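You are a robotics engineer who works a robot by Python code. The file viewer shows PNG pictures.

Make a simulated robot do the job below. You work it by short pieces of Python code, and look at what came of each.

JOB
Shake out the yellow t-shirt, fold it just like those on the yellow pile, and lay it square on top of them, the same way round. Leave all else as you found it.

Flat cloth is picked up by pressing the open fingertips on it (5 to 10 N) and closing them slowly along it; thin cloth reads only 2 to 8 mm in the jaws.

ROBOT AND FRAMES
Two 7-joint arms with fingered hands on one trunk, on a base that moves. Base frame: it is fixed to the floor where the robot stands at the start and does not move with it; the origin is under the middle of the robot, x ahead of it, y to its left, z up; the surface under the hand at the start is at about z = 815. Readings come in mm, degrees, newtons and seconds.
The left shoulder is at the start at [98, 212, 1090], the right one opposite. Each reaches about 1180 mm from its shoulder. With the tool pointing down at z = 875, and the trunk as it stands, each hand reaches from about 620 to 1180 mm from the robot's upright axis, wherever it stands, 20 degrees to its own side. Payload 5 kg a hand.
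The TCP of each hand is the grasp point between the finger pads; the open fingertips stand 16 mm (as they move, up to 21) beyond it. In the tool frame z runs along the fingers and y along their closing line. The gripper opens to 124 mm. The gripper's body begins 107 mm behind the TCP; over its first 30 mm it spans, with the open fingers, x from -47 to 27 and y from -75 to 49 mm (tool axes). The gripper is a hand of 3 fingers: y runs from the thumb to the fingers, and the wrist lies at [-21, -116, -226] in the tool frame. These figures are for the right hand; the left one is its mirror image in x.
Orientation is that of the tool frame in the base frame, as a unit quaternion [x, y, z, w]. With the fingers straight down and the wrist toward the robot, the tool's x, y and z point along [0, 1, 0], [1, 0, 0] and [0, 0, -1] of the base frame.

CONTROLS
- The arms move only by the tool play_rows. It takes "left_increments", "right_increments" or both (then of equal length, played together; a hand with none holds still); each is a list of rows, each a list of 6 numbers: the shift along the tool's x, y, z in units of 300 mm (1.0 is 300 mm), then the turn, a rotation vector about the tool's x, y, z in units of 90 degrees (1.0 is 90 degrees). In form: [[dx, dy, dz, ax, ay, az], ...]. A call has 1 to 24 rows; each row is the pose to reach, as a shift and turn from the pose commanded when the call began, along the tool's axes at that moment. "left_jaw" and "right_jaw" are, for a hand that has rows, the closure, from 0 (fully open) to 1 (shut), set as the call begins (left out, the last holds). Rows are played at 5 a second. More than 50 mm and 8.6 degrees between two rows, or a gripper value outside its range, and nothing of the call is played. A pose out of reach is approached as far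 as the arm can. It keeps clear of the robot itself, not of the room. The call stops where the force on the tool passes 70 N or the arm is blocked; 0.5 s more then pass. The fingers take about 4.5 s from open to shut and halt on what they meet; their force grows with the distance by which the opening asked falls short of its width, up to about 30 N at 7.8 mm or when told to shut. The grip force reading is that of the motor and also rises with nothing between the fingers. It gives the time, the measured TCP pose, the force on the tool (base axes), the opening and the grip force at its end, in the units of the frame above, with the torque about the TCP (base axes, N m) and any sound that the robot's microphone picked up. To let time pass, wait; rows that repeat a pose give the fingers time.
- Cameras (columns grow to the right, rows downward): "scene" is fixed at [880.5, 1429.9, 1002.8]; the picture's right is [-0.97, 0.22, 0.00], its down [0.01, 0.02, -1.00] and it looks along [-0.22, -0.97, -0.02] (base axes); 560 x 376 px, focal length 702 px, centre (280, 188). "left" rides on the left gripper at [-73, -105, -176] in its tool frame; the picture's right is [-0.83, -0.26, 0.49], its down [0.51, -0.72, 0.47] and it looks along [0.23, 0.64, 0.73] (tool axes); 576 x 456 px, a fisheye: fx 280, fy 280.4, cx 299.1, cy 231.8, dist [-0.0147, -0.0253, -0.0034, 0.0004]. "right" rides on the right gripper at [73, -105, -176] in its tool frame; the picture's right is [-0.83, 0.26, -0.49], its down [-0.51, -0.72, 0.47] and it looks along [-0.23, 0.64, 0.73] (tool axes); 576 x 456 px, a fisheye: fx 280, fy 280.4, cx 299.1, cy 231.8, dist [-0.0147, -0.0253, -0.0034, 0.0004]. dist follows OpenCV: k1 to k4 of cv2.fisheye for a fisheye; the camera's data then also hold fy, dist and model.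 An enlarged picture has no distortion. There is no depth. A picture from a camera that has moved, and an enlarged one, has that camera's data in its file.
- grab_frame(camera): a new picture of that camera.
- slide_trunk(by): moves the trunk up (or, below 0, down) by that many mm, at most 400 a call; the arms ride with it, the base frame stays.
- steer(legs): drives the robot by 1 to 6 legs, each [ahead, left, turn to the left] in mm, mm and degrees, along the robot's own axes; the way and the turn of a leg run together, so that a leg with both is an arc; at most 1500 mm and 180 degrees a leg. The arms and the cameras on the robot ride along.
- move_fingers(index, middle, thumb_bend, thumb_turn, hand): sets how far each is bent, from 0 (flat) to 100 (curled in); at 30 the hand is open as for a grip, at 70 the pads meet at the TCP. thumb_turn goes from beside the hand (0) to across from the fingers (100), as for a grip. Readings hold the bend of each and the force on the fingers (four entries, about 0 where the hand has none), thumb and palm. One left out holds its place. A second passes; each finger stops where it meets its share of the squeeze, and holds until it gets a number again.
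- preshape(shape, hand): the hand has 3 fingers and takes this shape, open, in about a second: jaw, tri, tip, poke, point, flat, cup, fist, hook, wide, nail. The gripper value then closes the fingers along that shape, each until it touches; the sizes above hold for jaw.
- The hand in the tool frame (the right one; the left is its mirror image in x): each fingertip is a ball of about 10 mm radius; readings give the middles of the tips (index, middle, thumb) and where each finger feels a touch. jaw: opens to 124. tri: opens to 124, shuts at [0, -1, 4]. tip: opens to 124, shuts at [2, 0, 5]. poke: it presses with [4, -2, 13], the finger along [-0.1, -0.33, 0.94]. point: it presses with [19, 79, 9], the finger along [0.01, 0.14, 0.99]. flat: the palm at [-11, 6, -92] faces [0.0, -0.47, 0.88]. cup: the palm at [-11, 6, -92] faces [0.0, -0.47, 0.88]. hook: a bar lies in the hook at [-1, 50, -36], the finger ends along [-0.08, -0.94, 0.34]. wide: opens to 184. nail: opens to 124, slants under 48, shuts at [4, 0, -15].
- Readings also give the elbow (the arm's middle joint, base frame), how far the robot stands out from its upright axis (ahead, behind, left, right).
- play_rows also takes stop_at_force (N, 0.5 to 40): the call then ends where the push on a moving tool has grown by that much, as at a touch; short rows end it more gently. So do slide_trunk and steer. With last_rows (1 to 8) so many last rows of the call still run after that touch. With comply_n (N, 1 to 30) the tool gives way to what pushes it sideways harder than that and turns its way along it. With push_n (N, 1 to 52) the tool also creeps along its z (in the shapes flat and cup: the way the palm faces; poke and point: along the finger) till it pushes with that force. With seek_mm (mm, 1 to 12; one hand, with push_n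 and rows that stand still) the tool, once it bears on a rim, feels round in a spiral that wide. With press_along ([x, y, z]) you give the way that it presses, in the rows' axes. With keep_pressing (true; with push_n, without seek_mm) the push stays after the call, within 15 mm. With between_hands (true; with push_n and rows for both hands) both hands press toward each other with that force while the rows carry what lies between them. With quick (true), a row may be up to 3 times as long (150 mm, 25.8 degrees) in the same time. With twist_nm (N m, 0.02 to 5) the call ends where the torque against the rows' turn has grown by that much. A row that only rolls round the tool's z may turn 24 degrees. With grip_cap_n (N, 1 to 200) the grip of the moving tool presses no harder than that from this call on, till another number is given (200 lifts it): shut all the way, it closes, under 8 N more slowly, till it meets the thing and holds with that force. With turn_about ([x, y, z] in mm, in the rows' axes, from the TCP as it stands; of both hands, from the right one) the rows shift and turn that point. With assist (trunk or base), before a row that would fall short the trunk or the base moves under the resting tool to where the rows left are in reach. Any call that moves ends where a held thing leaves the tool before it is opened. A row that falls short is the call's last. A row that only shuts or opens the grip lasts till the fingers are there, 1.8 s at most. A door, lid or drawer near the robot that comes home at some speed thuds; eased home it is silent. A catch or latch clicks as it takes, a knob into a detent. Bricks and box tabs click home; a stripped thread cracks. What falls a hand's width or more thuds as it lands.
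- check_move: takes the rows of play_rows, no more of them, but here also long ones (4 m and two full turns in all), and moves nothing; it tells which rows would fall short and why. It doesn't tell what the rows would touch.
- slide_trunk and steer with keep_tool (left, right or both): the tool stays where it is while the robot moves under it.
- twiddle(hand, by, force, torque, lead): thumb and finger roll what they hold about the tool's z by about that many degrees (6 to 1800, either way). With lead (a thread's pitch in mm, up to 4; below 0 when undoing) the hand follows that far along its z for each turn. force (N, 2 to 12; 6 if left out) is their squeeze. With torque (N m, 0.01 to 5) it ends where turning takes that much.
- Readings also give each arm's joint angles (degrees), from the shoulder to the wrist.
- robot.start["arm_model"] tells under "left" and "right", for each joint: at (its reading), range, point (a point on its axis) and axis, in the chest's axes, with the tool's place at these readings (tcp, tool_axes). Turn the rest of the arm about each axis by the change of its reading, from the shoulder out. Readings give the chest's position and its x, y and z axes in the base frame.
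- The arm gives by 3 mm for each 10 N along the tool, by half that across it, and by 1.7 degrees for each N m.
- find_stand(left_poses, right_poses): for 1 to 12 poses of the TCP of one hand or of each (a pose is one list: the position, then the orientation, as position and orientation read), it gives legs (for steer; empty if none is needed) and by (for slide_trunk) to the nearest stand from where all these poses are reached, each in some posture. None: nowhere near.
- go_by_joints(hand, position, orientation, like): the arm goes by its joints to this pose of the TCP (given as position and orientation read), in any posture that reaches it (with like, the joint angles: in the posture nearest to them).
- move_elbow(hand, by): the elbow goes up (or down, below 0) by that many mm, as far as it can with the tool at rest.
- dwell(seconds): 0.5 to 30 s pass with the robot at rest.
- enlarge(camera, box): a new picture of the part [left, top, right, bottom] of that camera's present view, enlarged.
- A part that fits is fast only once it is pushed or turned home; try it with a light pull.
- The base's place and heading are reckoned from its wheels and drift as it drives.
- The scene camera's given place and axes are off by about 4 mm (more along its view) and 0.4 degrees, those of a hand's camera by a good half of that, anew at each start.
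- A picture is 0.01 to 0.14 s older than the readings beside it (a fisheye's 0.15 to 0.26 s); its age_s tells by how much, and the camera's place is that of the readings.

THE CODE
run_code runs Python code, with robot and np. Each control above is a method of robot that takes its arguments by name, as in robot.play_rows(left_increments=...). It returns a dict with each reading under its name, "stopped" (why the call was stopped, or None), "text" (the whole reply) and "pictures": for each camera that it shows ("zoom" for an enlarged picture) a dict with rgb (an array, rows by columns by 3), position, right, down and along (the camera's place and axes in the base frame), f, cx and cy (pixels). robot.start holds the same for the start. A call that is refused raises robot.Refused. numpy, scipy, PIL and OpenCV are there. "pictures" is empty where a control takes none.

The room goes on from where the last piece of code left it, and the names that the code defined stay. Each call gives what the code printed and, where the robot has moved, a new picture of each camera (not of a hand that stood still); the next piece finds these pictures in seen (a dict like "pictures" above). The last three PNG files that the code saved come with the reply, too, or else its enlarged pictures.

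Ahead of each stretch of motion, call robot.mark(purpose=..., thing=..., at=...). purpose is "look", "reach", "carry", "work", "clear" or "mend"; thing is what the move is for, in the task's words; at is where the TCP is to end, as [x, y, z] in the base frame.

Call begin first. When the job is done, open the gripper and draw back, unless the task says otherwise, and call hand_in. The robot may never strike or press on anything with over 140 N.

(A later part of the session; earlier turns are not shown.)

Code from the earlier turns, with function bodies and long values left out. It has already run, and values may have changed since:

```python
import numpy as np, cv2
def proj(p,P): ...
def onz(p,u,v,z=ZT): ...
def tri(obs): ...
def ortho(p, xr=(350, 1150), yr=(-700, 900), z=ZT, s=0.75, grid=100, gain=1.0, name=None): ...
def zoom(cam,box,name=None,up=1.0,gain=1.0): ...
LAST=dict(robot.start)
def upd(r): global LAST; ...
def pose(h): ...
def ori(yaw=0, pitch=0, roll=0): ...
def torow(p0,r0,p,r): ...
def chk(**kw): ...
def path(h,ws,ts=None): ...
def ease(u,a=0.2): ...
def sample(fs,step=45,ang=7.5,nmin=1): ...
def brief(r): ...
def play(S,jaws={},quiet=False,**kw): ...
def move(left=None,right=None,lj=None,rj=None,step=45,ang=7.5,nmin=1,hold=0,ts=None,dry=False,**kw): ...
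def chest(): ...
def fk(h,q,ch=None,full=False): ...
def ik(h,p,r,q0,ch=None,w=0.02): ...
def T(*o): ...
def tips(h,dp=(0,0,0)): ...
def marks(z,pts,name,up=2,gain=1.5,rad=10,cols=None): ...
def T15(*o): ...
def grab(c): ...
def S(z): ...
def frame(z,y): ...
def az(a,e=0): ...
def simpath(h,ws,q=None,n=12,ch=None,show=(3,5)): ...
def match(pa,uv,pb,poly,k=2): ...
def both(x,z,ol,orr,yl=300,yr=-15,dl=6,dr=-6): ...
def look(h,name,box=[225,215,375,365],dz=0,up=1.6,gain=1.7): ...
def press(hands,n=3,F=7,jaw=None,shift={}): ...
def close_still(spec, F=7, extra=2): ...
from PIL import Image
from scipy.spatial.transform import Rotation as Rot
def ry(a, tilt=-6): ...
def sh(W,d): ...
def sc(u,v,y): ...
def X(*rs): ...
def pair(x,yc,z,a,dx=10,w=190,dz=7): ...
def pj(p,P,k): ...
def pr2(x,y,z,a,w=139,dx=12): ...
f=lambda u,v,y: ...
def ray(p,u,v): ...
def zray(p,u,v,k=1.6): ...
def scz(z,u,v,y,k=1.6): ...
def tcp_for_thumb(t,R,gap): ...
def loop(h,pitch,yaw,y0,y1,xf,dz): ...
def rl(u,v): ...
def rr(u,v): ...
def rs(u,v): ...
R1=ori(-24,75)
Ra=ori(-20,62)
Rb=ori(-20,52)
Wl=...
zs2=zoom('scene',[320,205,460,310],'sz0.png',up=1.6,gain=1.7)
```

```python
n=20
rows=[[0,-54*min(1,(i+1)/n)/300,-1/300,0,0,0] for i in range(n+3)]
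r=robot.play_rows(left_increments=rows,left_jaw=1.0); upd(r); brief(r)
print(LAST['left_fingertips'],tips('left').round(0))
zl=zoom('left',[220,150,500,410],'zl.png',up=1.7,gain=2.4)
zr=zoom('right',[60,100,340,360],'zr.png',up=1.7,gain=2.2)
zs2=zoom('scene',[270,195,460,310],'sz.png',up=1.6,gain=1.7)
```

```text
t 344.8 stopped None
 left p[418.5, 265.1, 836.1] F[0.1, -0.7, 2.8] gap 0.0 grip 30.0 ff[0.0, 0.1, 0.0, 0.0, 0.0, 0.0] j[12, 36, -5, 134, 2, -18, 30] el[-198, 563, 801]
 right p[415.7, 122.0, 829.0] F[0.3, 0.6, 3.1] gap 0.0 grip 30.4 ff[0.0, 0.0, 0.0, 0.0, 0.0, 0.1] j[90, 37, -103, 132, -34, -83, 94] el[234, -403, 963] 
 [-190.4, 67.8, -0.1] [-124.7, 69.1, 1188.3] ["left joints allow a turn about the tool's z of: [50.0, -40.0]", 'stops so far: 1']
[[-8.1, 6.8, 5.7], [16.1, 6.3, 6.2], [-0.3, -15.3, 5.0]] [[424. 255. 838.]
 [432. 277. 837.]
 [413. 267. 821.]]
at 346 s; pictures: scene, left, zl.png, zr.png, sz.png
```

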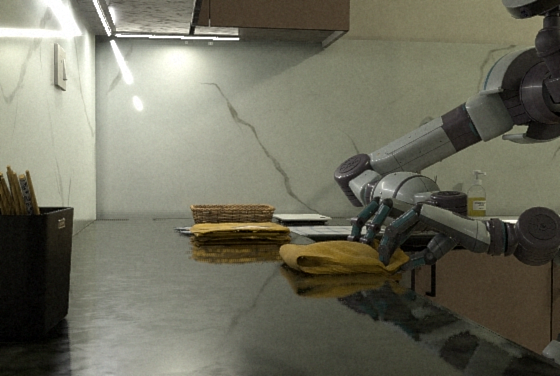

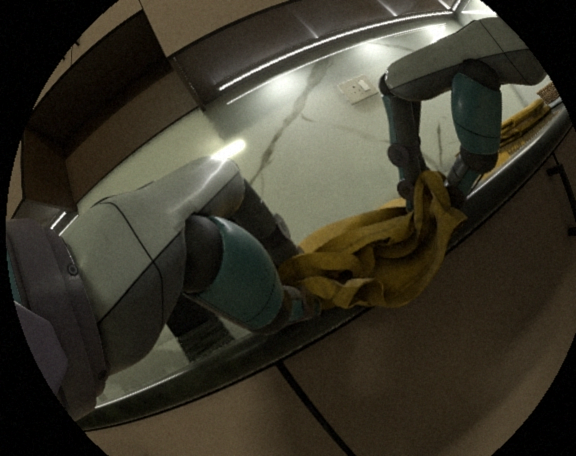

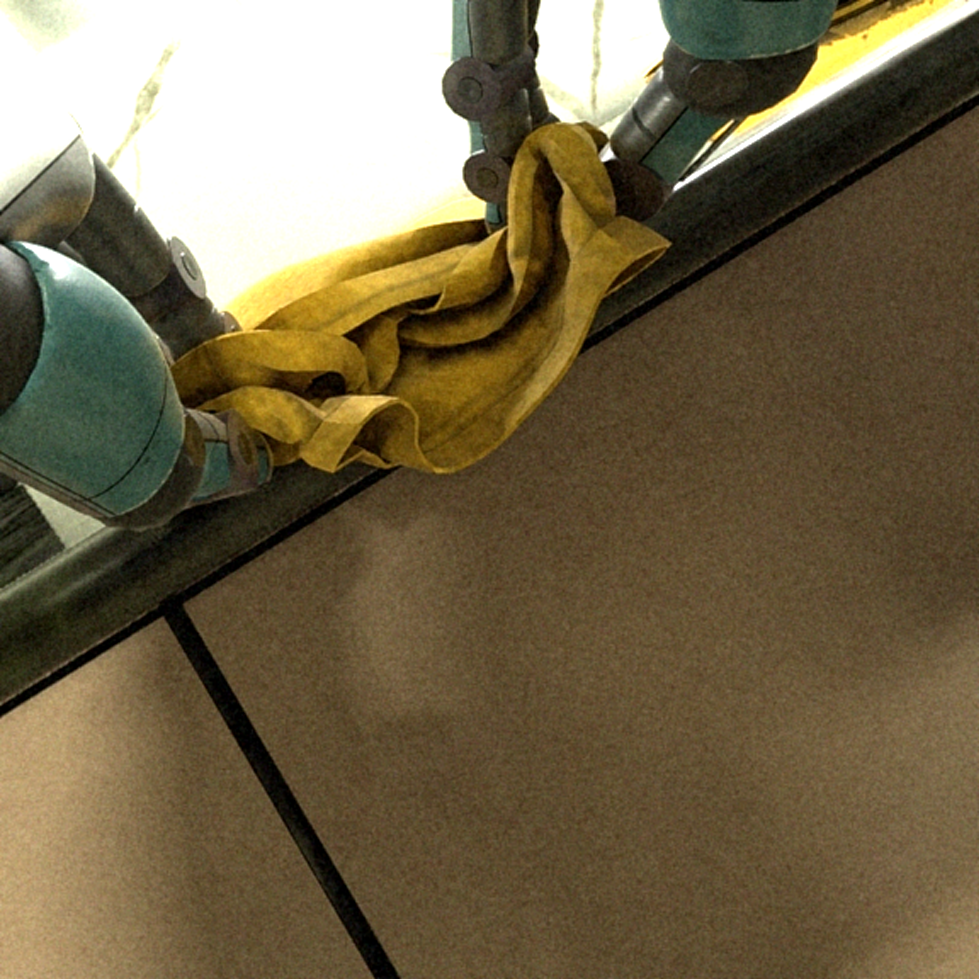

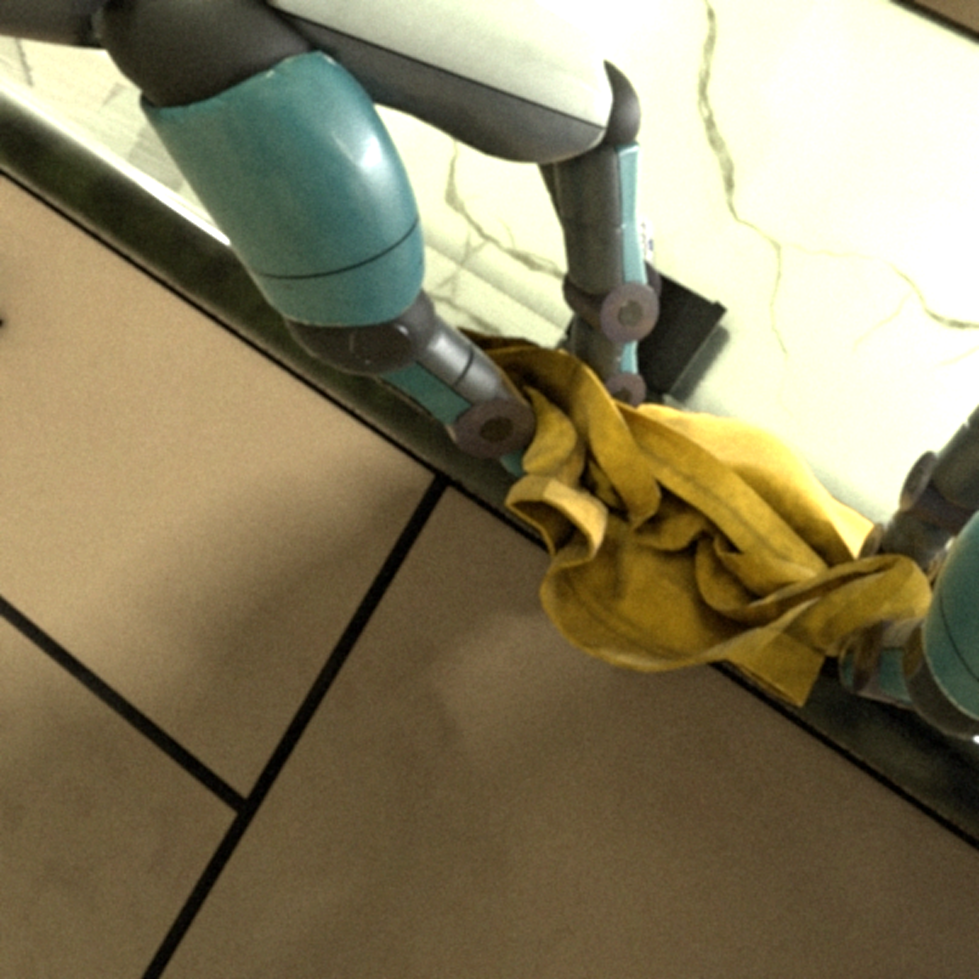

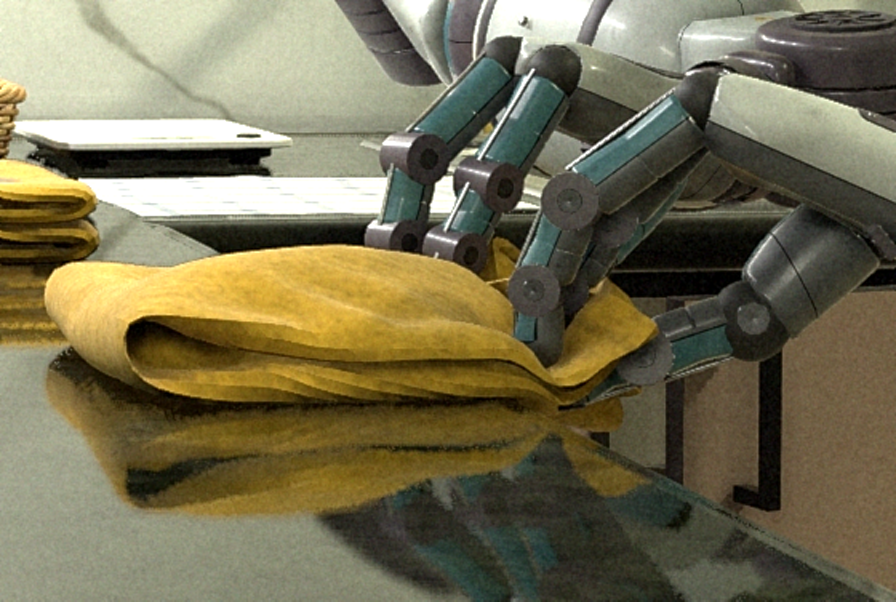

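```python
print('fold L',scz(zs2,125,340,285),'belly',scz(zs2,45,290,180),scz(zs2,45,290,105))
ps=grab('scene')
print('inner corner',onz(S(ps),322,240,816),onz(S(ps),500,238,816),onz(S(ps),440,236,816))
RL0=pose('left')[1]; RR0=pose('right')[1]
def ryy(a): return Rot.from_rotvec(np.array([0,-1,0])*np.radians(a))
def rz(a): return Rot.from_rotvec(np.array([0,0,1])*np.radians(a))
def st(x,y,z,a,w=160,dx=0,yaw=0):
    return (np.array([x+dx/2,y+w/2,z+6]),rz(yaw)*ryy(a)*ori(-19,50)),(np.array([x-dx/2,y-w/2,z]),rz(yaw)*ryy(a)*ori(19,50))
A=[st(425,194,880,0,150,4,-2),st(465,192,970,-15,156,4,-2),st(530,188,1045,-35,160,2,-1),st(545,180,1110,-45,160)]
B=[st(500,-274,1110,-48),st(500,-274,1060,-50),st(560,-274,1020,-62),st(625,-274,960,-75),st(665,-274,885,-85)]
for dy in (-200,-300):
    print('base dy',dy)
    for i,h in enumerate(('left','right')):
        simpath(h,[p[i] for p in A]+sh([p[i] for p in B],[0,-dy,0]),n=10); print()
```

```text
fold L [595. 285. 841.] belly [600. 180. 846.] [584. 105. 837.]
inner corner [ 398.0178736  -241.57760335  816.        ] [ -57.41677432 -185.57075581  816.        ] [  69.49724682 -266.26490478  816.        ]
base dy -200
   [439. 270. 923.] [ 25  48  -6 140  17 -37  34] 0.0 [[-107, 633, 852], [223, 378, 1002]]
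   [482. 270. 995.] [ 50  52 -13 136  39 -60  35] 0.0 [[24, 652, 903], [291, 377, 1125]]
   [ 530.  268. 1049.] [ 72  47 -20 124  53 -80  34] 0.0 [[140, 619, 944], [377, 372, 1224]]
   [ 544.  253. 1116.] [ 86  39 -22 115  59 -97  36] 0.0 [[223, 572, 988], [424, 353, 1317]]
   [ 528.  156. 1116.] [ 93  35 -33 118  57 -98  47] 0.0 [[262, 537, 1010], [412, 257, 1319]]
   [ 506.   39. 1116.] [  97   24  -41  118   51 -101   57] 0.0 [[311, 456, 1022], [394, 140, 1321]]
   [ 500.    6. 1091.] [  97   22  -44  117   49 -101   60] 0.0 [[316, 434, 1011], [394, 107, 1299]]
   [ 556.    6. 1029.] [  94   19  -43  102   53 -100   53] 0.0 [[314, 410, 988], [496, 107, 1254]]
   [623.   6. 969.] [ 95  14 -43  82  58 -99  45] 0.0 [[327, 369, 993], [616, 107, 1203]]
Traceback (most recent call last):
  File "code130", line 14, in <module>
    simpath(h,[p[i] for p in A]+sh([p[i] for p in B],[0,-dy,0]),n=10); print()
    ~~~~~~~^^^^^^^^^^^^^^^^^^^^^^^^^^^^^^^^^^^^^^^^^^^^^^^^^^^^^^^^^^
  File "code25", line 9, in simpath
    p,r=f(t); q,e=ik(h,p,r,q,ch); print('  ',np.round(p),np.round(q).astype(int),round(e,1),np.round(fk(h,q,ch,full=True)[2][list(show)]).astype(int).tolist())
        ~^^^
  File "code8", line 12, in <lambda>
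    return lambda t:(f(min(max(t,0),1)),s(min(max(t,0),1)))
                                        ~^^^^^^^^^^^^^^^^^
ValueError: Interpolation times must be within the range [0.0, 0.9999999999999998], both inclusive.
at 346 s; pictures: none, as the robot has not moved
```

```python
from scipy.spatial.transform import Slerp as _Slerp
class Slerp:
    def __init__(s,t,R): s.t=np.array(t,float); s.f=_Slerp(t,R)
    def __call__(s,x): return s.f(np.clip(x,s.t[0],s.t[-1]))
for dy in (-200,):
    print('base dy',dy)
    for i,h in enumerate(('left','right')):
        simpath(h,[p[i] for p in A]+sh([p[i] for p in B],[0,-dy,0]),n=12); print()
```

```text
base dy -200
   [434. 269. 909.] [ 22  46  -5 139  13 -33  33] 0.0 [[-128, 622, 841], [215, 378, 979]]
   [467. 270. 975.] [ 42  52 -10 138  32 -52  36] 0.0 [[-19, 656, 892], [265, 378, 1088]]
   [ 509.  269. 1020.] [ 62  50 -17 130  47 -70  34] 0.0 [[84, 640, 924], [336, 374, 1174]]
   [ 539.  266. 1082.] [ 80  45 -22 120  57 -87  35] 0.0 [[176, 608, 971], [399, 368, 1268]]
   [ 543.  243. 1116.] [ 88  40 -25 116  60 -95  38] 0.0 [[224, 578, 999], [424, 344, 1317]]
   [ 528.  156. 1116.] [ 92  33 -31 118  56 -99  46] 0.0 [[264, 528, 1001], [412, 257, 1319]]
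   [ 509.   55. 1116.] [100  29 -45 118  55 -97  59] 0.0 [[303, 491, 1046], [396, 156, 1320]]
   [ 500.    6. 1116.] [103  25 -49 116  54 -97  64] 0.0 [[323, 460, 1063], [390, 107, 1322]]
   [ 511.    6. 1052.] [ 98  25 -50 114  54 -95  62] 0.0 [[311, 460, 1024], [422, 107, 1268]]
   [ 580.    6. 1010.] [ 98  21 -50  96  60 -94  54] 0.0 [[322, 426, 1022], [538, 107, 1240]]
   [631.   6. 958.] [ 99  16 -50  78  65 -94  46] 0.0 [[334, 386, 1021], [632, 107, 1191]]
   [665.   6. 891.] [ 99  11 -51  61  66 -93  38] 0.0 [[341, 342, 1017], [701, 107, 1122]]

   [429. 118. 902.] [ 94  39 -96 136 -25 -82  90] 0.0 [[239, -416, 991], [203, 25, 972]]
   [462. 114. 969.] [103  40 -87 137   2 -80  87] 0.0 [[263, -422, 1057], [254, 21, 1081]]
   [ 506.  111. 1014.] [110  40 -79 129  28 -75  81] 0.0 [[276, -421, 1108], [327, 15, 1167]]
   [ 538.  106. 1075.] [116  38 -73 119  51 -75  72] 0.0 [[290, -409, 1152], [396, 7, 1261]]
   [ 543.   84. 1110.] [118  38 -69 114  63 -77  66] 0.0 [[287, -414, 1170], [424, -17, 1311]]
   [ 528.   -3. 1110.] [116  48 -66 118  68 -76  60] 0.0 [[233, -479, 1160], [412, -103, 1313]]
   [ 509. -104. 1110.] [114  60 -63 120  75 -72  51] 0.0 [[156, -543, 1160], [396, -205, 1314]]
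   [ 500. -154. 1110.] [112  66 -60 119  80 -71  46] 0.0 [[117, -566, 1158], [390, -255, 1316]]
   [ 510. -154. 1046.] [107  64 -62 116  79 -71  44] 0.0 [[126, -559, 1136], [422, -255, 1262]]
   [ 580. -154. 1004.] [108  54 -65  98  85 -77  37] 0.0 [[194, -511, 1121], [537, -255, 1234]]
   [ 631. -154.  952.] [108  45 -67  81  89 -82  30] 0.0 [[246, -458, 1106], [632, -255, 1185]]
   [ 665. -154.  885.] [106  37 -69  64  90 -86  23] 0.0 [[285, -402, 1085], [701, -255, 1116]]
at 346 s; pictures: none, as the robot has not moved
```

```python
A=[st(423,194,870,0,148,4,-2),st(455,192,950,-12,155,4,-2),st(515,188,1020,-30,160,2,-1),st(545,180,1085,-44,160)]
robot.mark(purpose='carry',thing='yellow t-shirt, folded: to the yellow pile',at=[665,-354,885])
move(left=[p[0] for p in A],right=[p[1] for p in A],step=24,dry=True)
r=move(left=[p[0] for p in A],right=[p[1] for p in A],step=24)
print(LAST['left_fingertips'],LAST['right_fingertips'])
zs=zoom('scene',[220,100,420,290],'sz.png',up=1.6,gain=1.4)
pl=grab('left'); pr=grab('right')
Image.fromarray(pl['rgb']).resize((1152,912)).point(lambda v:min(255,v*1.4)).save('l.png')
Image.fromarray(pr['rgb']).resize((1152,912)).point(lambda v:min(255,v*1.4)).save('r.png')
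```

```text
18 rows: every row is in reach
left fingertips at the last pose, as now bent (base frame): [[552.0, 250.0, 1087.0], [555.0, 269.0, 1081.0], [533.0, 260.0, 1083.0]]
right fingertips at the last pose, as now bent (base frame): [[552.0, 114.0, 1081.0], [557.0, 89.0, 1076.0], [533.0, 99.0, 1077.0]]
t 349.9 stopped None
 left p[546.1, 259.4, 1089.5] F[0.2, -0.6, 0.0] gap 0.0 grip 29.7 ff[0.0, 0.1, 0.0, 0.0, 0.0, 0.0] j[85, 45, -26, 116, 60, -89, 38] el[196, 605, 996]
 right p[546.2, 101.4, 1082.5] F[-0.2, 1.5, -0.2] gap 0.0 grip 30.2 ff[0.0, 0.1, 0.1, 0.1, 0.0, 0.1] j[121, 38, -77, 114, 61, -72, 70] el[289, -412, 1185] 
 [-190.4, 67.8, -0.1] [-124.3, 69.3, 1188.6] ["left joints allow a turn about the tool's z of: [200.0, -160.0]", "right joints allow a turn about the tool's z of: [150.0, -220.0]", 'stops so far: 1']
[[-6.7, 7.3, 4.3], [13.5, 5.5, 6.5], [-0.6, -13.6, 5.3]] [[8.4, 7.3, 5.2], [-15.3, 3.8, 3.9], [0.1, -15.4, 4.2]]
at 351 s; pictures: scene, right, left, sz.png, l.png, r.png
```

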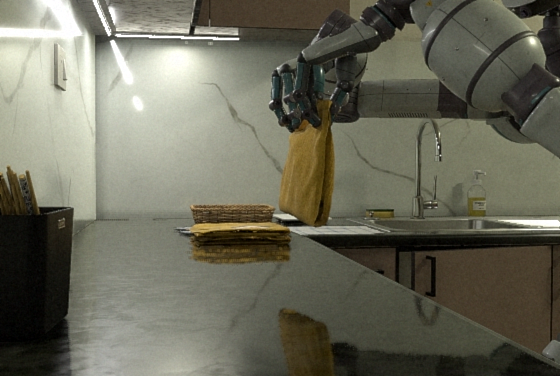

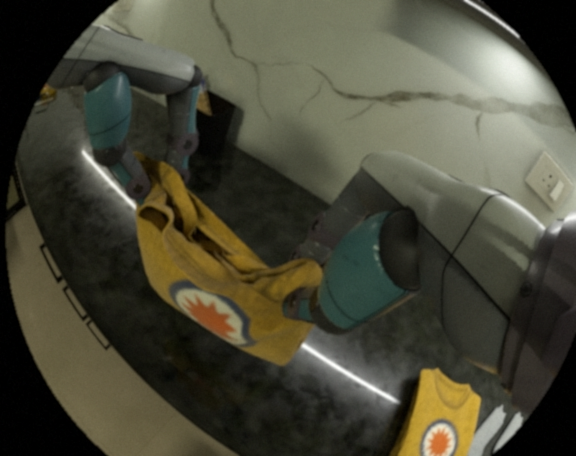

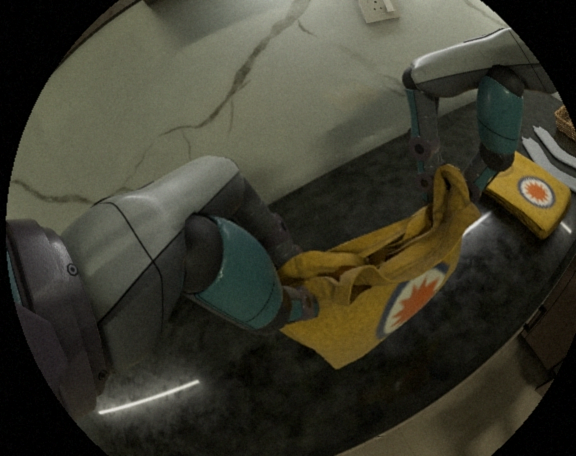

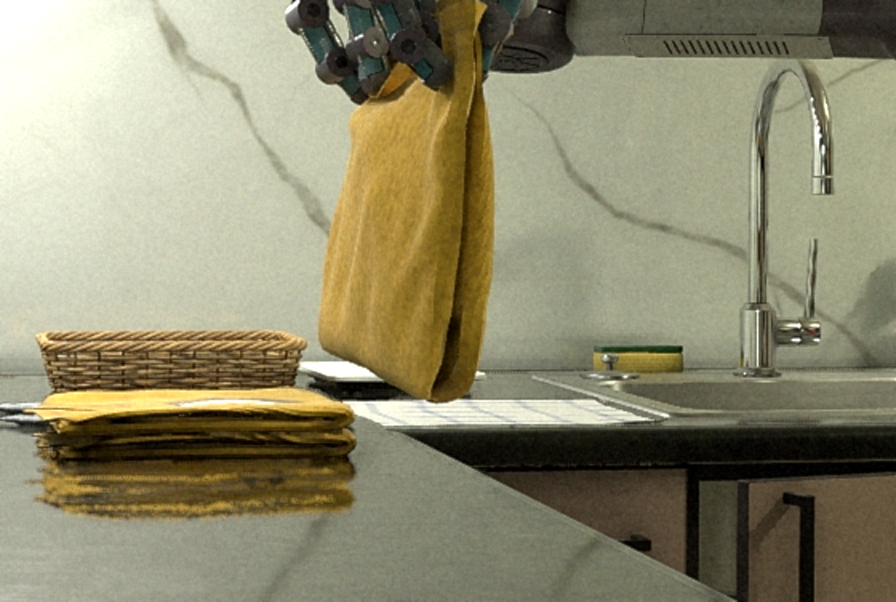

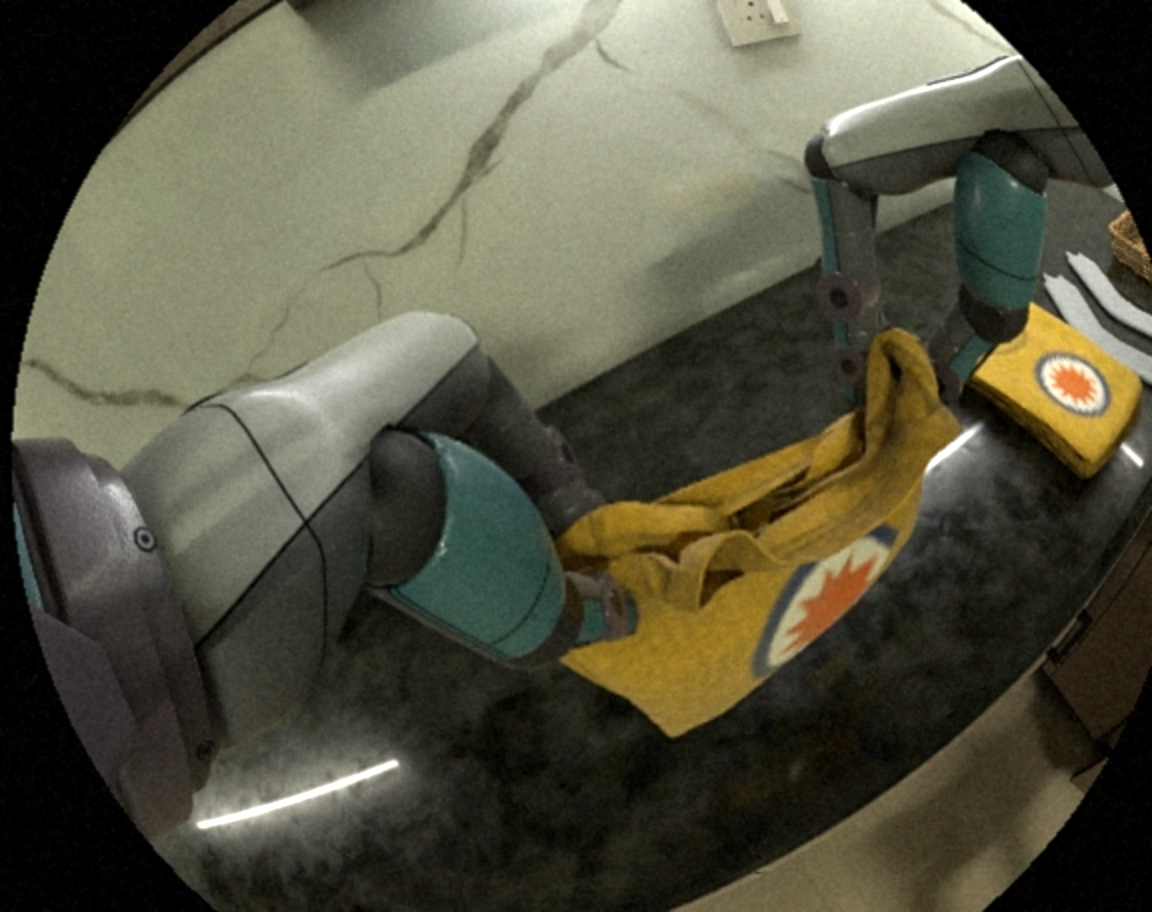

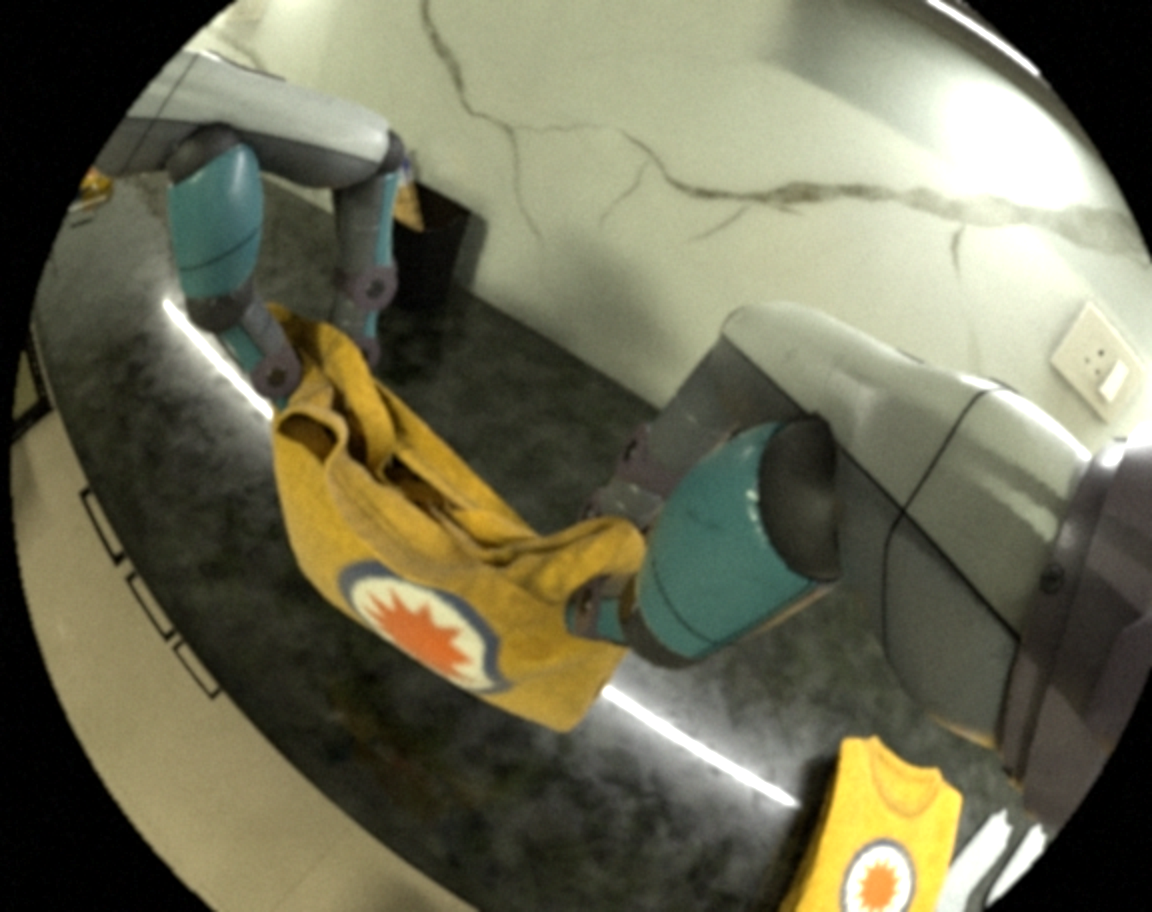

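```python
o,d=zray(S(zs),392,430); t=(422+0.055*o[1]-o[0])/(d[0]-0.055*d[1]); print('inner corner',(o+t*d).round(0))
print('fold L bottom',scz(zs,450,402,280),'R bottom',scz(zs,322,347,80))
print('fold corners',T((pl,672,737),(pr,300,570)),T((pl,885,570),(pr,567,730)))
print('print',T((pl,830,597),(pr,425,632)))
a=ortho(pl,xr=(400,800),yr=(-500,-100),z=853,s=2,grid=50,gain=1.3,name='ol.png')
b=ortho(pr,xr=(400,800),yr=(-500,-100),z=853,s=2,grid=50,gain=1.3,name='or.png')
print(LAST['stands out'])
```

```text
inner corner [ 398. -437.  807.]
fold L bottom [551. 280. 897.] R bottom [577.  80. 914.]
fold corners (array([535.9, 274.5, 913.5]), array([1., 1.])) (array([573.3,  60.5, 851.4]), array([3.7, 3.7]))
print (array([524.1, 161.8, 991.5]), array([0.4, 0.4]))
[790.0, 280.0, 630.0, 560.0]
at 351 s; pictures: ol.png, or.png
```

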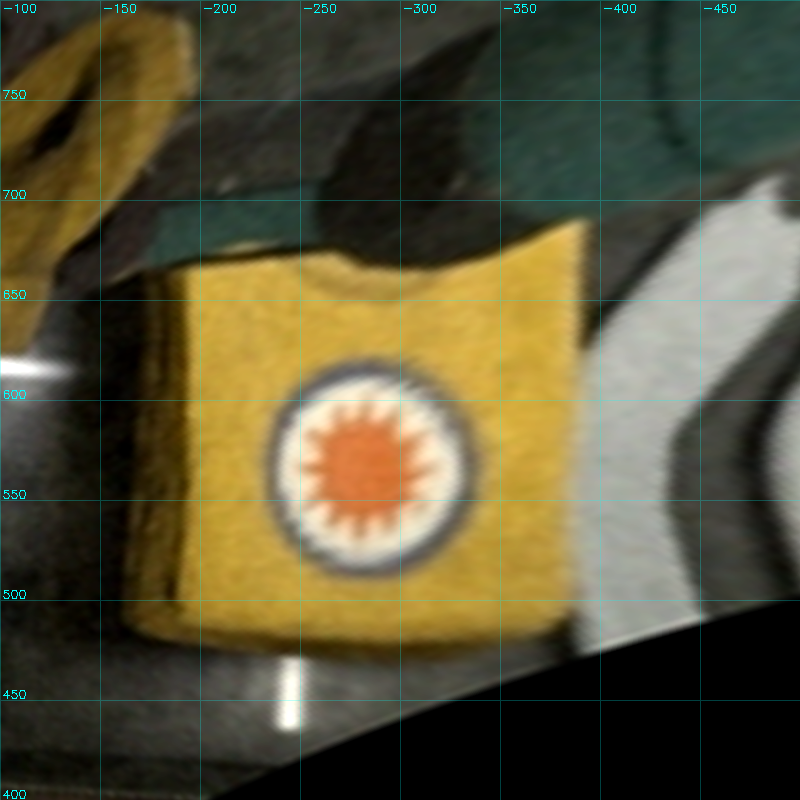

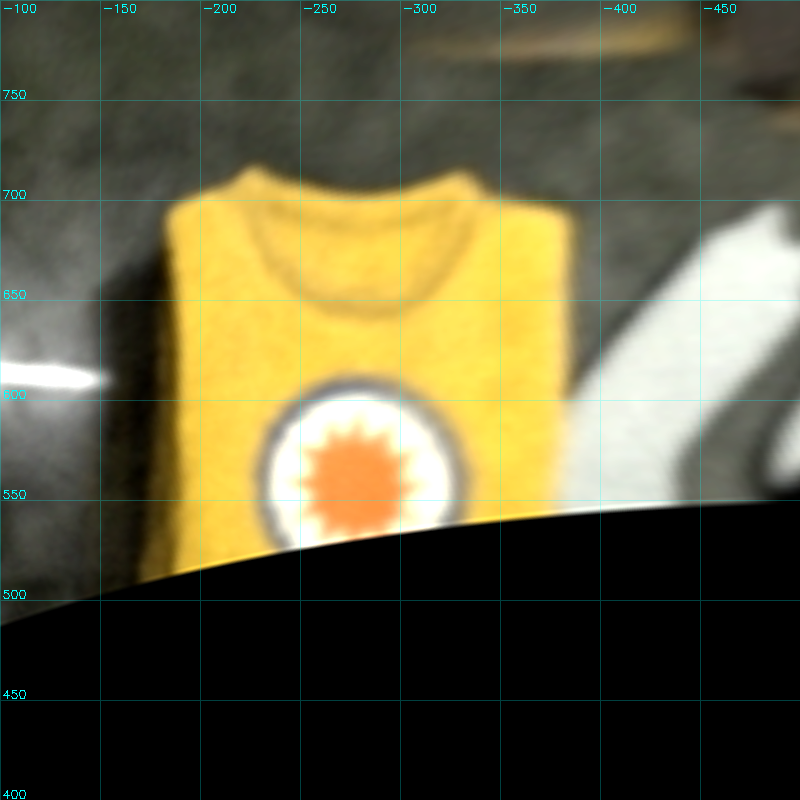

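```python
def fakecam(p,R):
    q=dict(pl); q['position']=np.array(p)+R.apply([-73,-105,-176])
    for k_,v in (('right',[-0.83,-0.26,0.49]),('down',[0.51,-0.72,0.47]),('along',[0.23,0.64,0.73])):
        v=np.array(v)/np.linalg.norm(v); q[k_]=R.apply(v)
    return q
c1=fakecam([589.8,251.7,975.1],ry(34)*ori(-98,6)); c2=fakecam([484.1,276.8,915.2],ry(52)*ori(-96,6))
c0=fakecam([817.8,90.8,852.6],ori(-82,10))
print('corner',onz(c1,297,68,816),'print',onz(c1,289,125,853),'sink edge',onz(c1,340,2,816))
print('corner',onz(c2,283,80,816))
print('c0 print',onz(c0,407,54,853),'sink edge',onz(c0,440,36,816),onz(c0,505,27,816))
```

```text
corner [ 394.53573116 -525.06669534  816.        ] print [ 552.63236193 -266.75978958  853.        ] sink edge [ 147.32954028 -401.78157919  816.        ]
corner [ 393.29432891 -388.78094047  816.        ]
c0 print [ 563.76513708 -276.63162967  853.        ] sink edge [ 399.95162595 -437.22637412  816.        ] [ 207.0987421  -367.87427616  816.        ]
at 351 s; pictures: none, as the robot has not moved
```

```python
print('tap',[scz(zs,822,190,y) for y in (-700,-780,-860)],[scz(zs,757,370,y) for y in (-850,-950)])
B=[st(520,0,1092,-46),st(505,-200,1092,-48),st(500,-280,1085,-48),st(500,-280,1045,-50),st(560,-280,1010,-62),st(625,-280,955,-75),st(665,-280,885,-85),st(735,-280,900,-85)]
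for dxy in ((90,-55),):
    print('base',dxy)
    for i,h in enumerate(('left','right')):
        simpath(h,sh([p[i] for p in B],[-dxy[0],-dxy[1],0]),n=12); print()
```

```text
tap [array([-130., -700., 1018.]), array([-168., -780., 1019.]), array([-206., -860., 1019.])] [array([-125., -850.,  821.]), array([-169., -950.,  813.])]
base (90, -55)
   [ 485.  215. 1094.] [ 86  44 -28 126  60 -94  47] 0.0 [[201, 600, 996], [364, 316, 1294]]
   [ 441.  165. 1097.] [ 88  40 -31 131  59 -99  55] 0.0 [[226, 575, 997], [322, 266, 1299]]
   [ 426.  109. 1098.] [  92   34  -36  132   56 -103   61] 0.0 [[262, 531, 1001], [310, 209, 1301]]
   [ 421.   43. 1098.] [  97   28  -44  130   54 -104   67] 0.0 [[298, 486, 1021], [307, 143, 1302]]
   [ 417.  -27. 1098.] [ 100   20  -49  127   50 -106   71] 0.0 [[327, 421, 1030], [306, 74, 1303]]
   [ 413. -101. 1097.] [ 102   12  -54  122   46 -107   75] 0.0 [[347, 355, 1043], [303, 0, 1303]]
   [ 410. -145. 1079.] [ 104   10  -59  118   45 -104   79] 0.0 [[354, 329, 1054], [303, -44, 1286]]
   [ 440. -145. 1030.] [  99   10  -58  112   48 -101   75] 0.0 [[342, 331, 1016], [364, -44, 1251]]
   [ 500. -145.  994.] [ 98   8 -55  98  54 -98  67] 0.0 [[339, 318, 1004], [466, -44, 1225]]
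   [ 545. -145.  943.] [ 96   6 -54  84  59 -96  60] 0.0 [[336, 298, 995], [550, -44, 1177]]
   [ 578. -145.  891.] [ 96   3 -54  70  62 -94  53] 0.0 [[335, 273, 991], [615, -44, 1122]]
   [ 645. -145.  906.] [103  -1 -56  54  66 -89  45] 0.0 [[353, 240, 1049], [681, -44, 1137]]

   [ 486.   57. 1088.] [122  46 -75 124  63 -74  72] 0.0 [[251, -461, 1190], [365, -44, 1288]]
   [ 442.    6. 1091.] [122  54 -73 131  67 -74  71] 0.0 [[203, -508, 1189], [323, -94, 1293]]
   [ 427.  -50. 1092.] [118  61 -68 133  71 -73  65] 0.0 [[151, -547, 1176], [310, -151, 1295]]
   [ 421. -116. 1092.] [117  70 -67 132  77 -69  57] 0.0 [[86, -581, 1177], [307, -217, 1296]]
   [ 417. -186. 1092.] [116  78 -66 130  83 -65  47] 0.0 [[21, -605, 1180], [306, -287, 1297]]
   [ 413. -260. 1091.] [115  86 -66 126  90 -62  35] 0.0 [[-40, -617, 1185], [303, -361, 1297]]
   [ 410. -305. 1074.] [113  90 -67 124  94 -60  28] 0.0 [[-73, -621, 1187], [303, -406, 1281]]
   [ 439. -305. 1024.] [110  84 -70 117  94 -64  27] 0.0 [[-21, -614, 1174], [363, -406, 1245]]
   [ 500. -305.  988.] [109  72 -70 103  96 -73  25] 0.0 [[67, -588, 1153], [466, -406, 1219]]
   [ 545. -305.  938.] [108  63 -73  89  98 -79  21] 0.0 [[134, -554, 1133], [550, -406, 1171]]
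   [ 578. -305.  885.] [107  55 -75  76  99 -83  17] 0.0 [[186, -517, 1113], [615, -406, 1116]]
   [ 645. -305.  900.] [111  46 -75  60  98 -86  11] 0.0 [[242, -465, 1121], [681, -406, 1131]]
at 351 s; pictures: none, as the robot has not moved
```

```python
robot.mark(purpose='carry',thing='yellow t-shirt, folded: to the yellow pile',at=[500,-360,1070])
r=robot.steer(legs=[[70,-66,0]]); upd(r); brief(r)
B=[st(585,-40,1090,-47,158),st(535,-200,1085,-49,158),st(500,-279,1068,-50,158)]
for i,h in enumerate(('left','right')): simpath(h,[p[i] for p in B],n=4)
move(left=[p[0] for p in B],right=[p[1] for p in B],step=26,dry=True)
```

```text
t 352.6 stopped None
 left p[616.4, 191.1, 1089.2] F[0.3, -0.6, -0.3] gap 0.0 grip 29.7 ff[0.1, 0.0, 0.1, 0.0, 0.0, 0.1] j[85, 44, -26, 116, 61, -90, 38] el[268, 538, 997]
 right p[616.2, 33.1, 1082.2] F[0.2, 1.1, -0.6] gap 0.0 grip 29.8 ff[0.0, 0.0, 0.0, 0.0, 0.0, 0.0] j[121, 38, -77, 114, 60, -72, 70] el[357, -479, 1185] 
 [-122.2, 4.0, -0.2] [-54.2, 2.8, 1188.5] ['stops so far: 1']
   [ 597.   90. 1095.] [ 90  36 -33 119  56 -96  47] 0.0 [[323, 477, 999], [480, 191, 1298]]
   [ 572.   -9. 1096.] [  94   27  -40  120   51 -101   56] 0.0 [[367, 406, 1003], [461, 91, 1301]]
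   [ 540. -107. 1092.] [  98   18  -48  119   48 -103   65] 0.0 [[400, 335, 1020], [433, -7, 1299]]
   [ 500. -200. 1074.] [ 100    9  -55  117   44 -105   74] 0.0 [[416, 260, 1026], [397, -99, 1284]]
   [ 597.  -68. 1089.] [121  50 -74 119  68 -70  62] 0.0 [[294, -556, 1183], [480, -169, 1291]]
   [ 572. -167. 1090.] [119  62 -72 121  75 -68  53] 0.0 [[214, -617, 1180], [461, -268, 1295]]
   [ 540. -265. 1086.] [118  74 -70 122  84 -65  42] 0.0 [[123, -661, 1179], [433, -366, 1294]]
   [ 500. -358. 1068.] [116  86 -71 122  92 -61  29] 0.0 [[28, -684, 1183], [397, -459, 1278]]
20 rows: every row is in reach
left fingertips at the last pose, as now bent (base frame): [[504.0, -209.0, 1071.0], [506.0, -189.0, 1064.0], [485.0, -198.0, 1069.0]]
right fingertips at the last pose, as now bent (base frame): [[504.0, -347.0, 1065.0], [506.0, -370.0, 1061.0], [484.0, -359.0, 1064.0]]
at 353 s; pictures: scene, right, left
```

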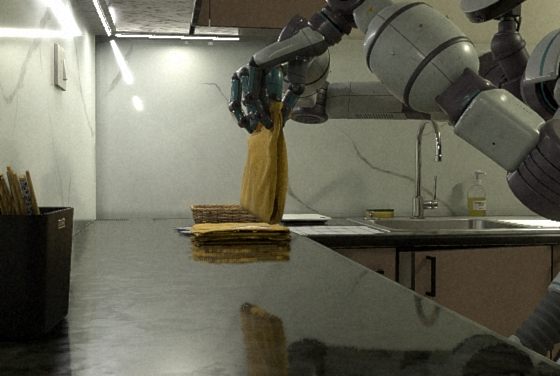

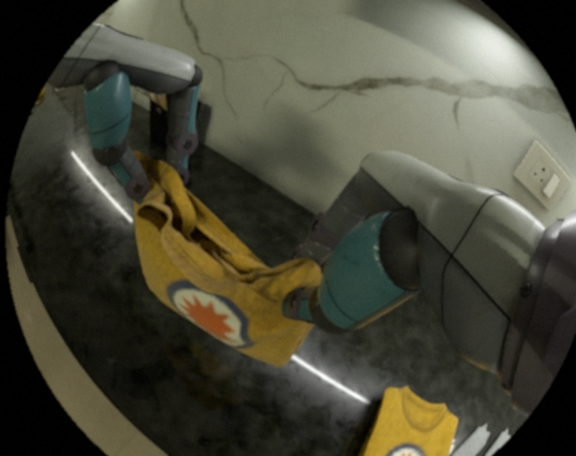

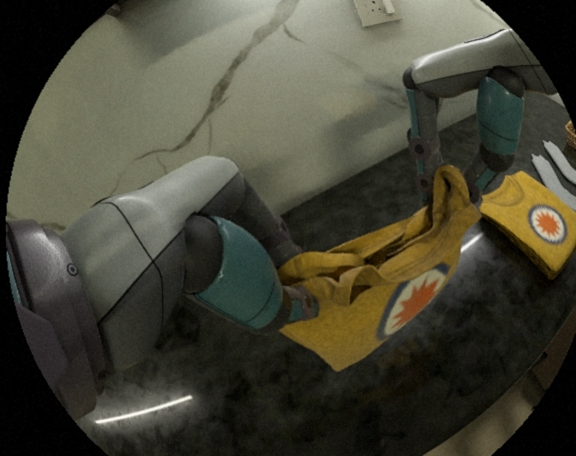

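```python
r=move(left=[p[0] for p in B],right=[p[1] for p in B],step=26)
print(LAST['left_fingertips'],LAST['right_fingertips'])
zs=zoom('scene',[170,120,330,270],'sz.png',up=1.6,gain=1.4)
pl=grab('left'); pr=grab('right')
a=ortho(pl,xr=(400,800),yr=(-480,-80),z=855,s=2,grid=50,gain=1.3,name='ol.png')
b=ortho(pr,xr=(400,800),yr=(-480,-80),z=855,s=2,grid=50,gain=1.3,name='or.png')
```

```text
t 357.4 stopped None
 left p[499.2, -199.6, 1073.8] F[0.4, -0.3, 0.0] gap 0.0 grip 29.9 ff[0.0, 0.0, 0.0, 0.0, 0.0, 0.0] j[106, 13, -61, 117, 49, -100, 79] el[425, 289, 1072]
 right p[499.2, -356.5, 1068.4] F[-0.3, 1.2, -0.1] gap 0.0 grip 29.5 ff[0.0, 0.0, 0.1, 0.0, 0.0, 0.1] j[115, 86, -69, 122, 92, -61, 29] el[27, -684, 1182] 
 [-122.1, 3.8, -0.2] [-54.8, 3.2, 1187.7] ["left joints allow a turn about the tool's z of: [240.0, -130.0]", "right joints allow a turn about the tool's z of: [150.0, -190.0]", 'stops so far: 1']
[[-6.7, 7.3, 4.3], [13.2, 5.0, 6.0], [-0.6, -13.6, 5.3]] [[8.4, 7.3, 5.2], [-15.3, 3.8, 3.9], [-1.4, -14.5, 3.8]]
at 358 s; pictures: scene, right, left, sz.png, ol.png, or.png
```

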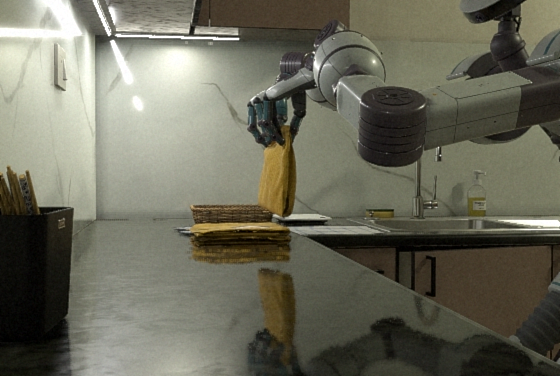

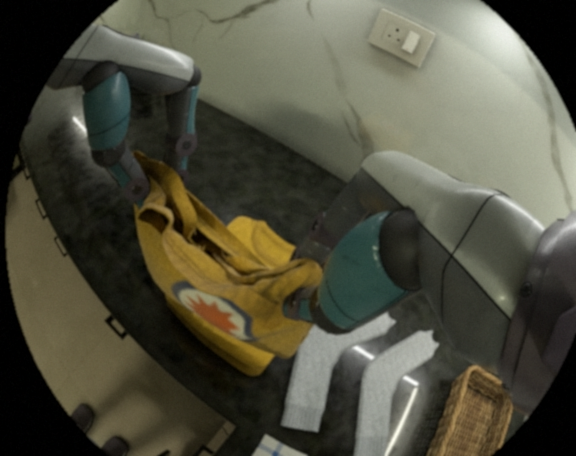

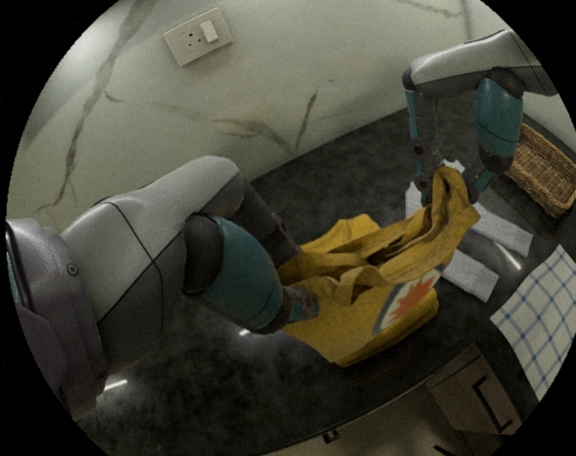

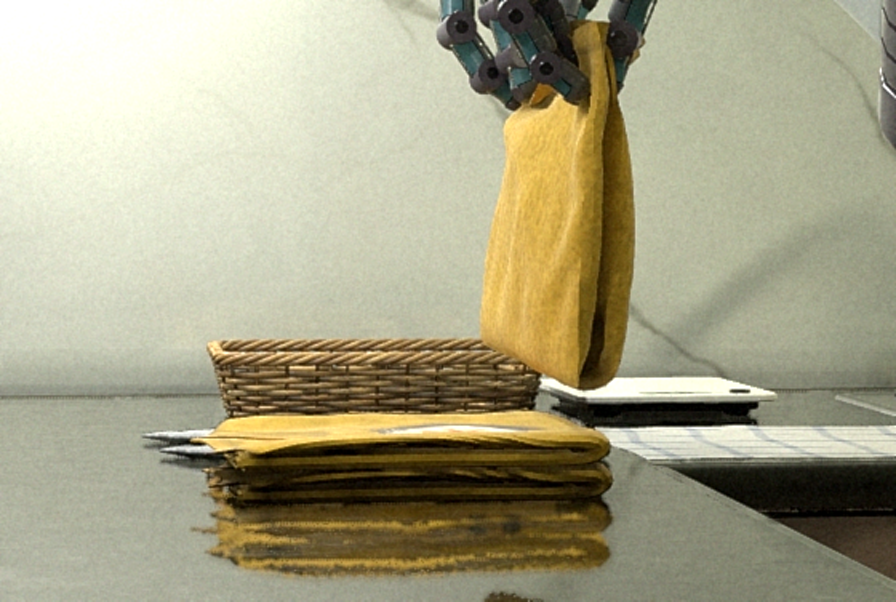

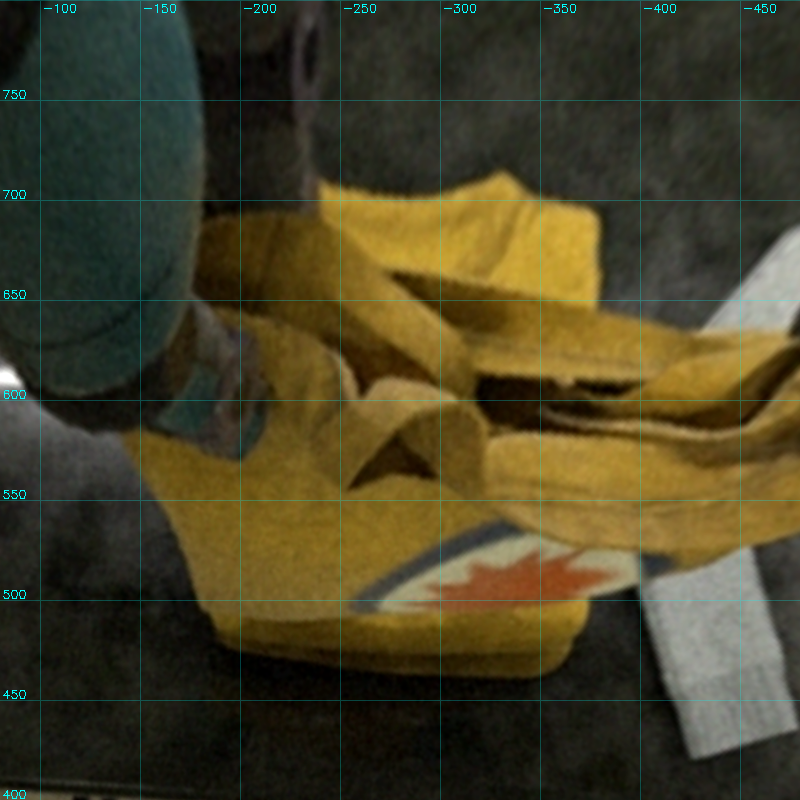

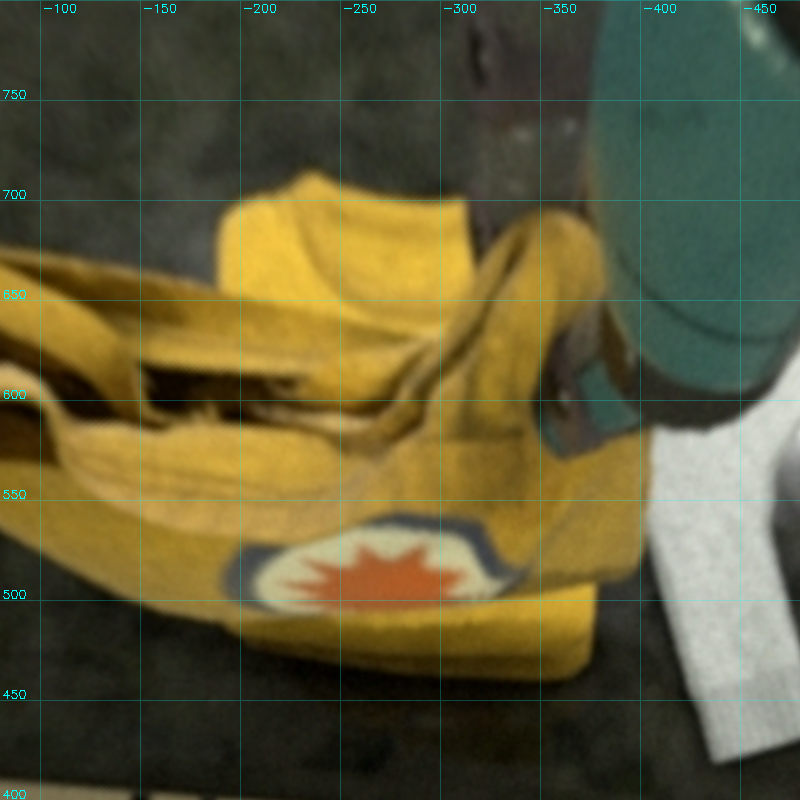

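```python
zl=zoom('left',[270,270,450,400],'zl.png',up=1.6,gain=1.6)
zr=zoom('right',[140,260,330,397],'zr.png',up=1.6,gain=1.6)
print('L',scz(zs,600,387,-183),'R',scz(zs,483,340,-397),'pile near L',scz(zs,611,445,-187),'pile top',scz(zs,560,425,-187),scz(zs,520,412,-378))
```

```text
L [ 499. -183.  880.] R [ 528. -397.  897.] pile near L [ 491. -187.  846.] pile top [ 522. -187.  858.] [ 507. -378.  850.]
at 363 s; pictures: zl.png, zr.png
```

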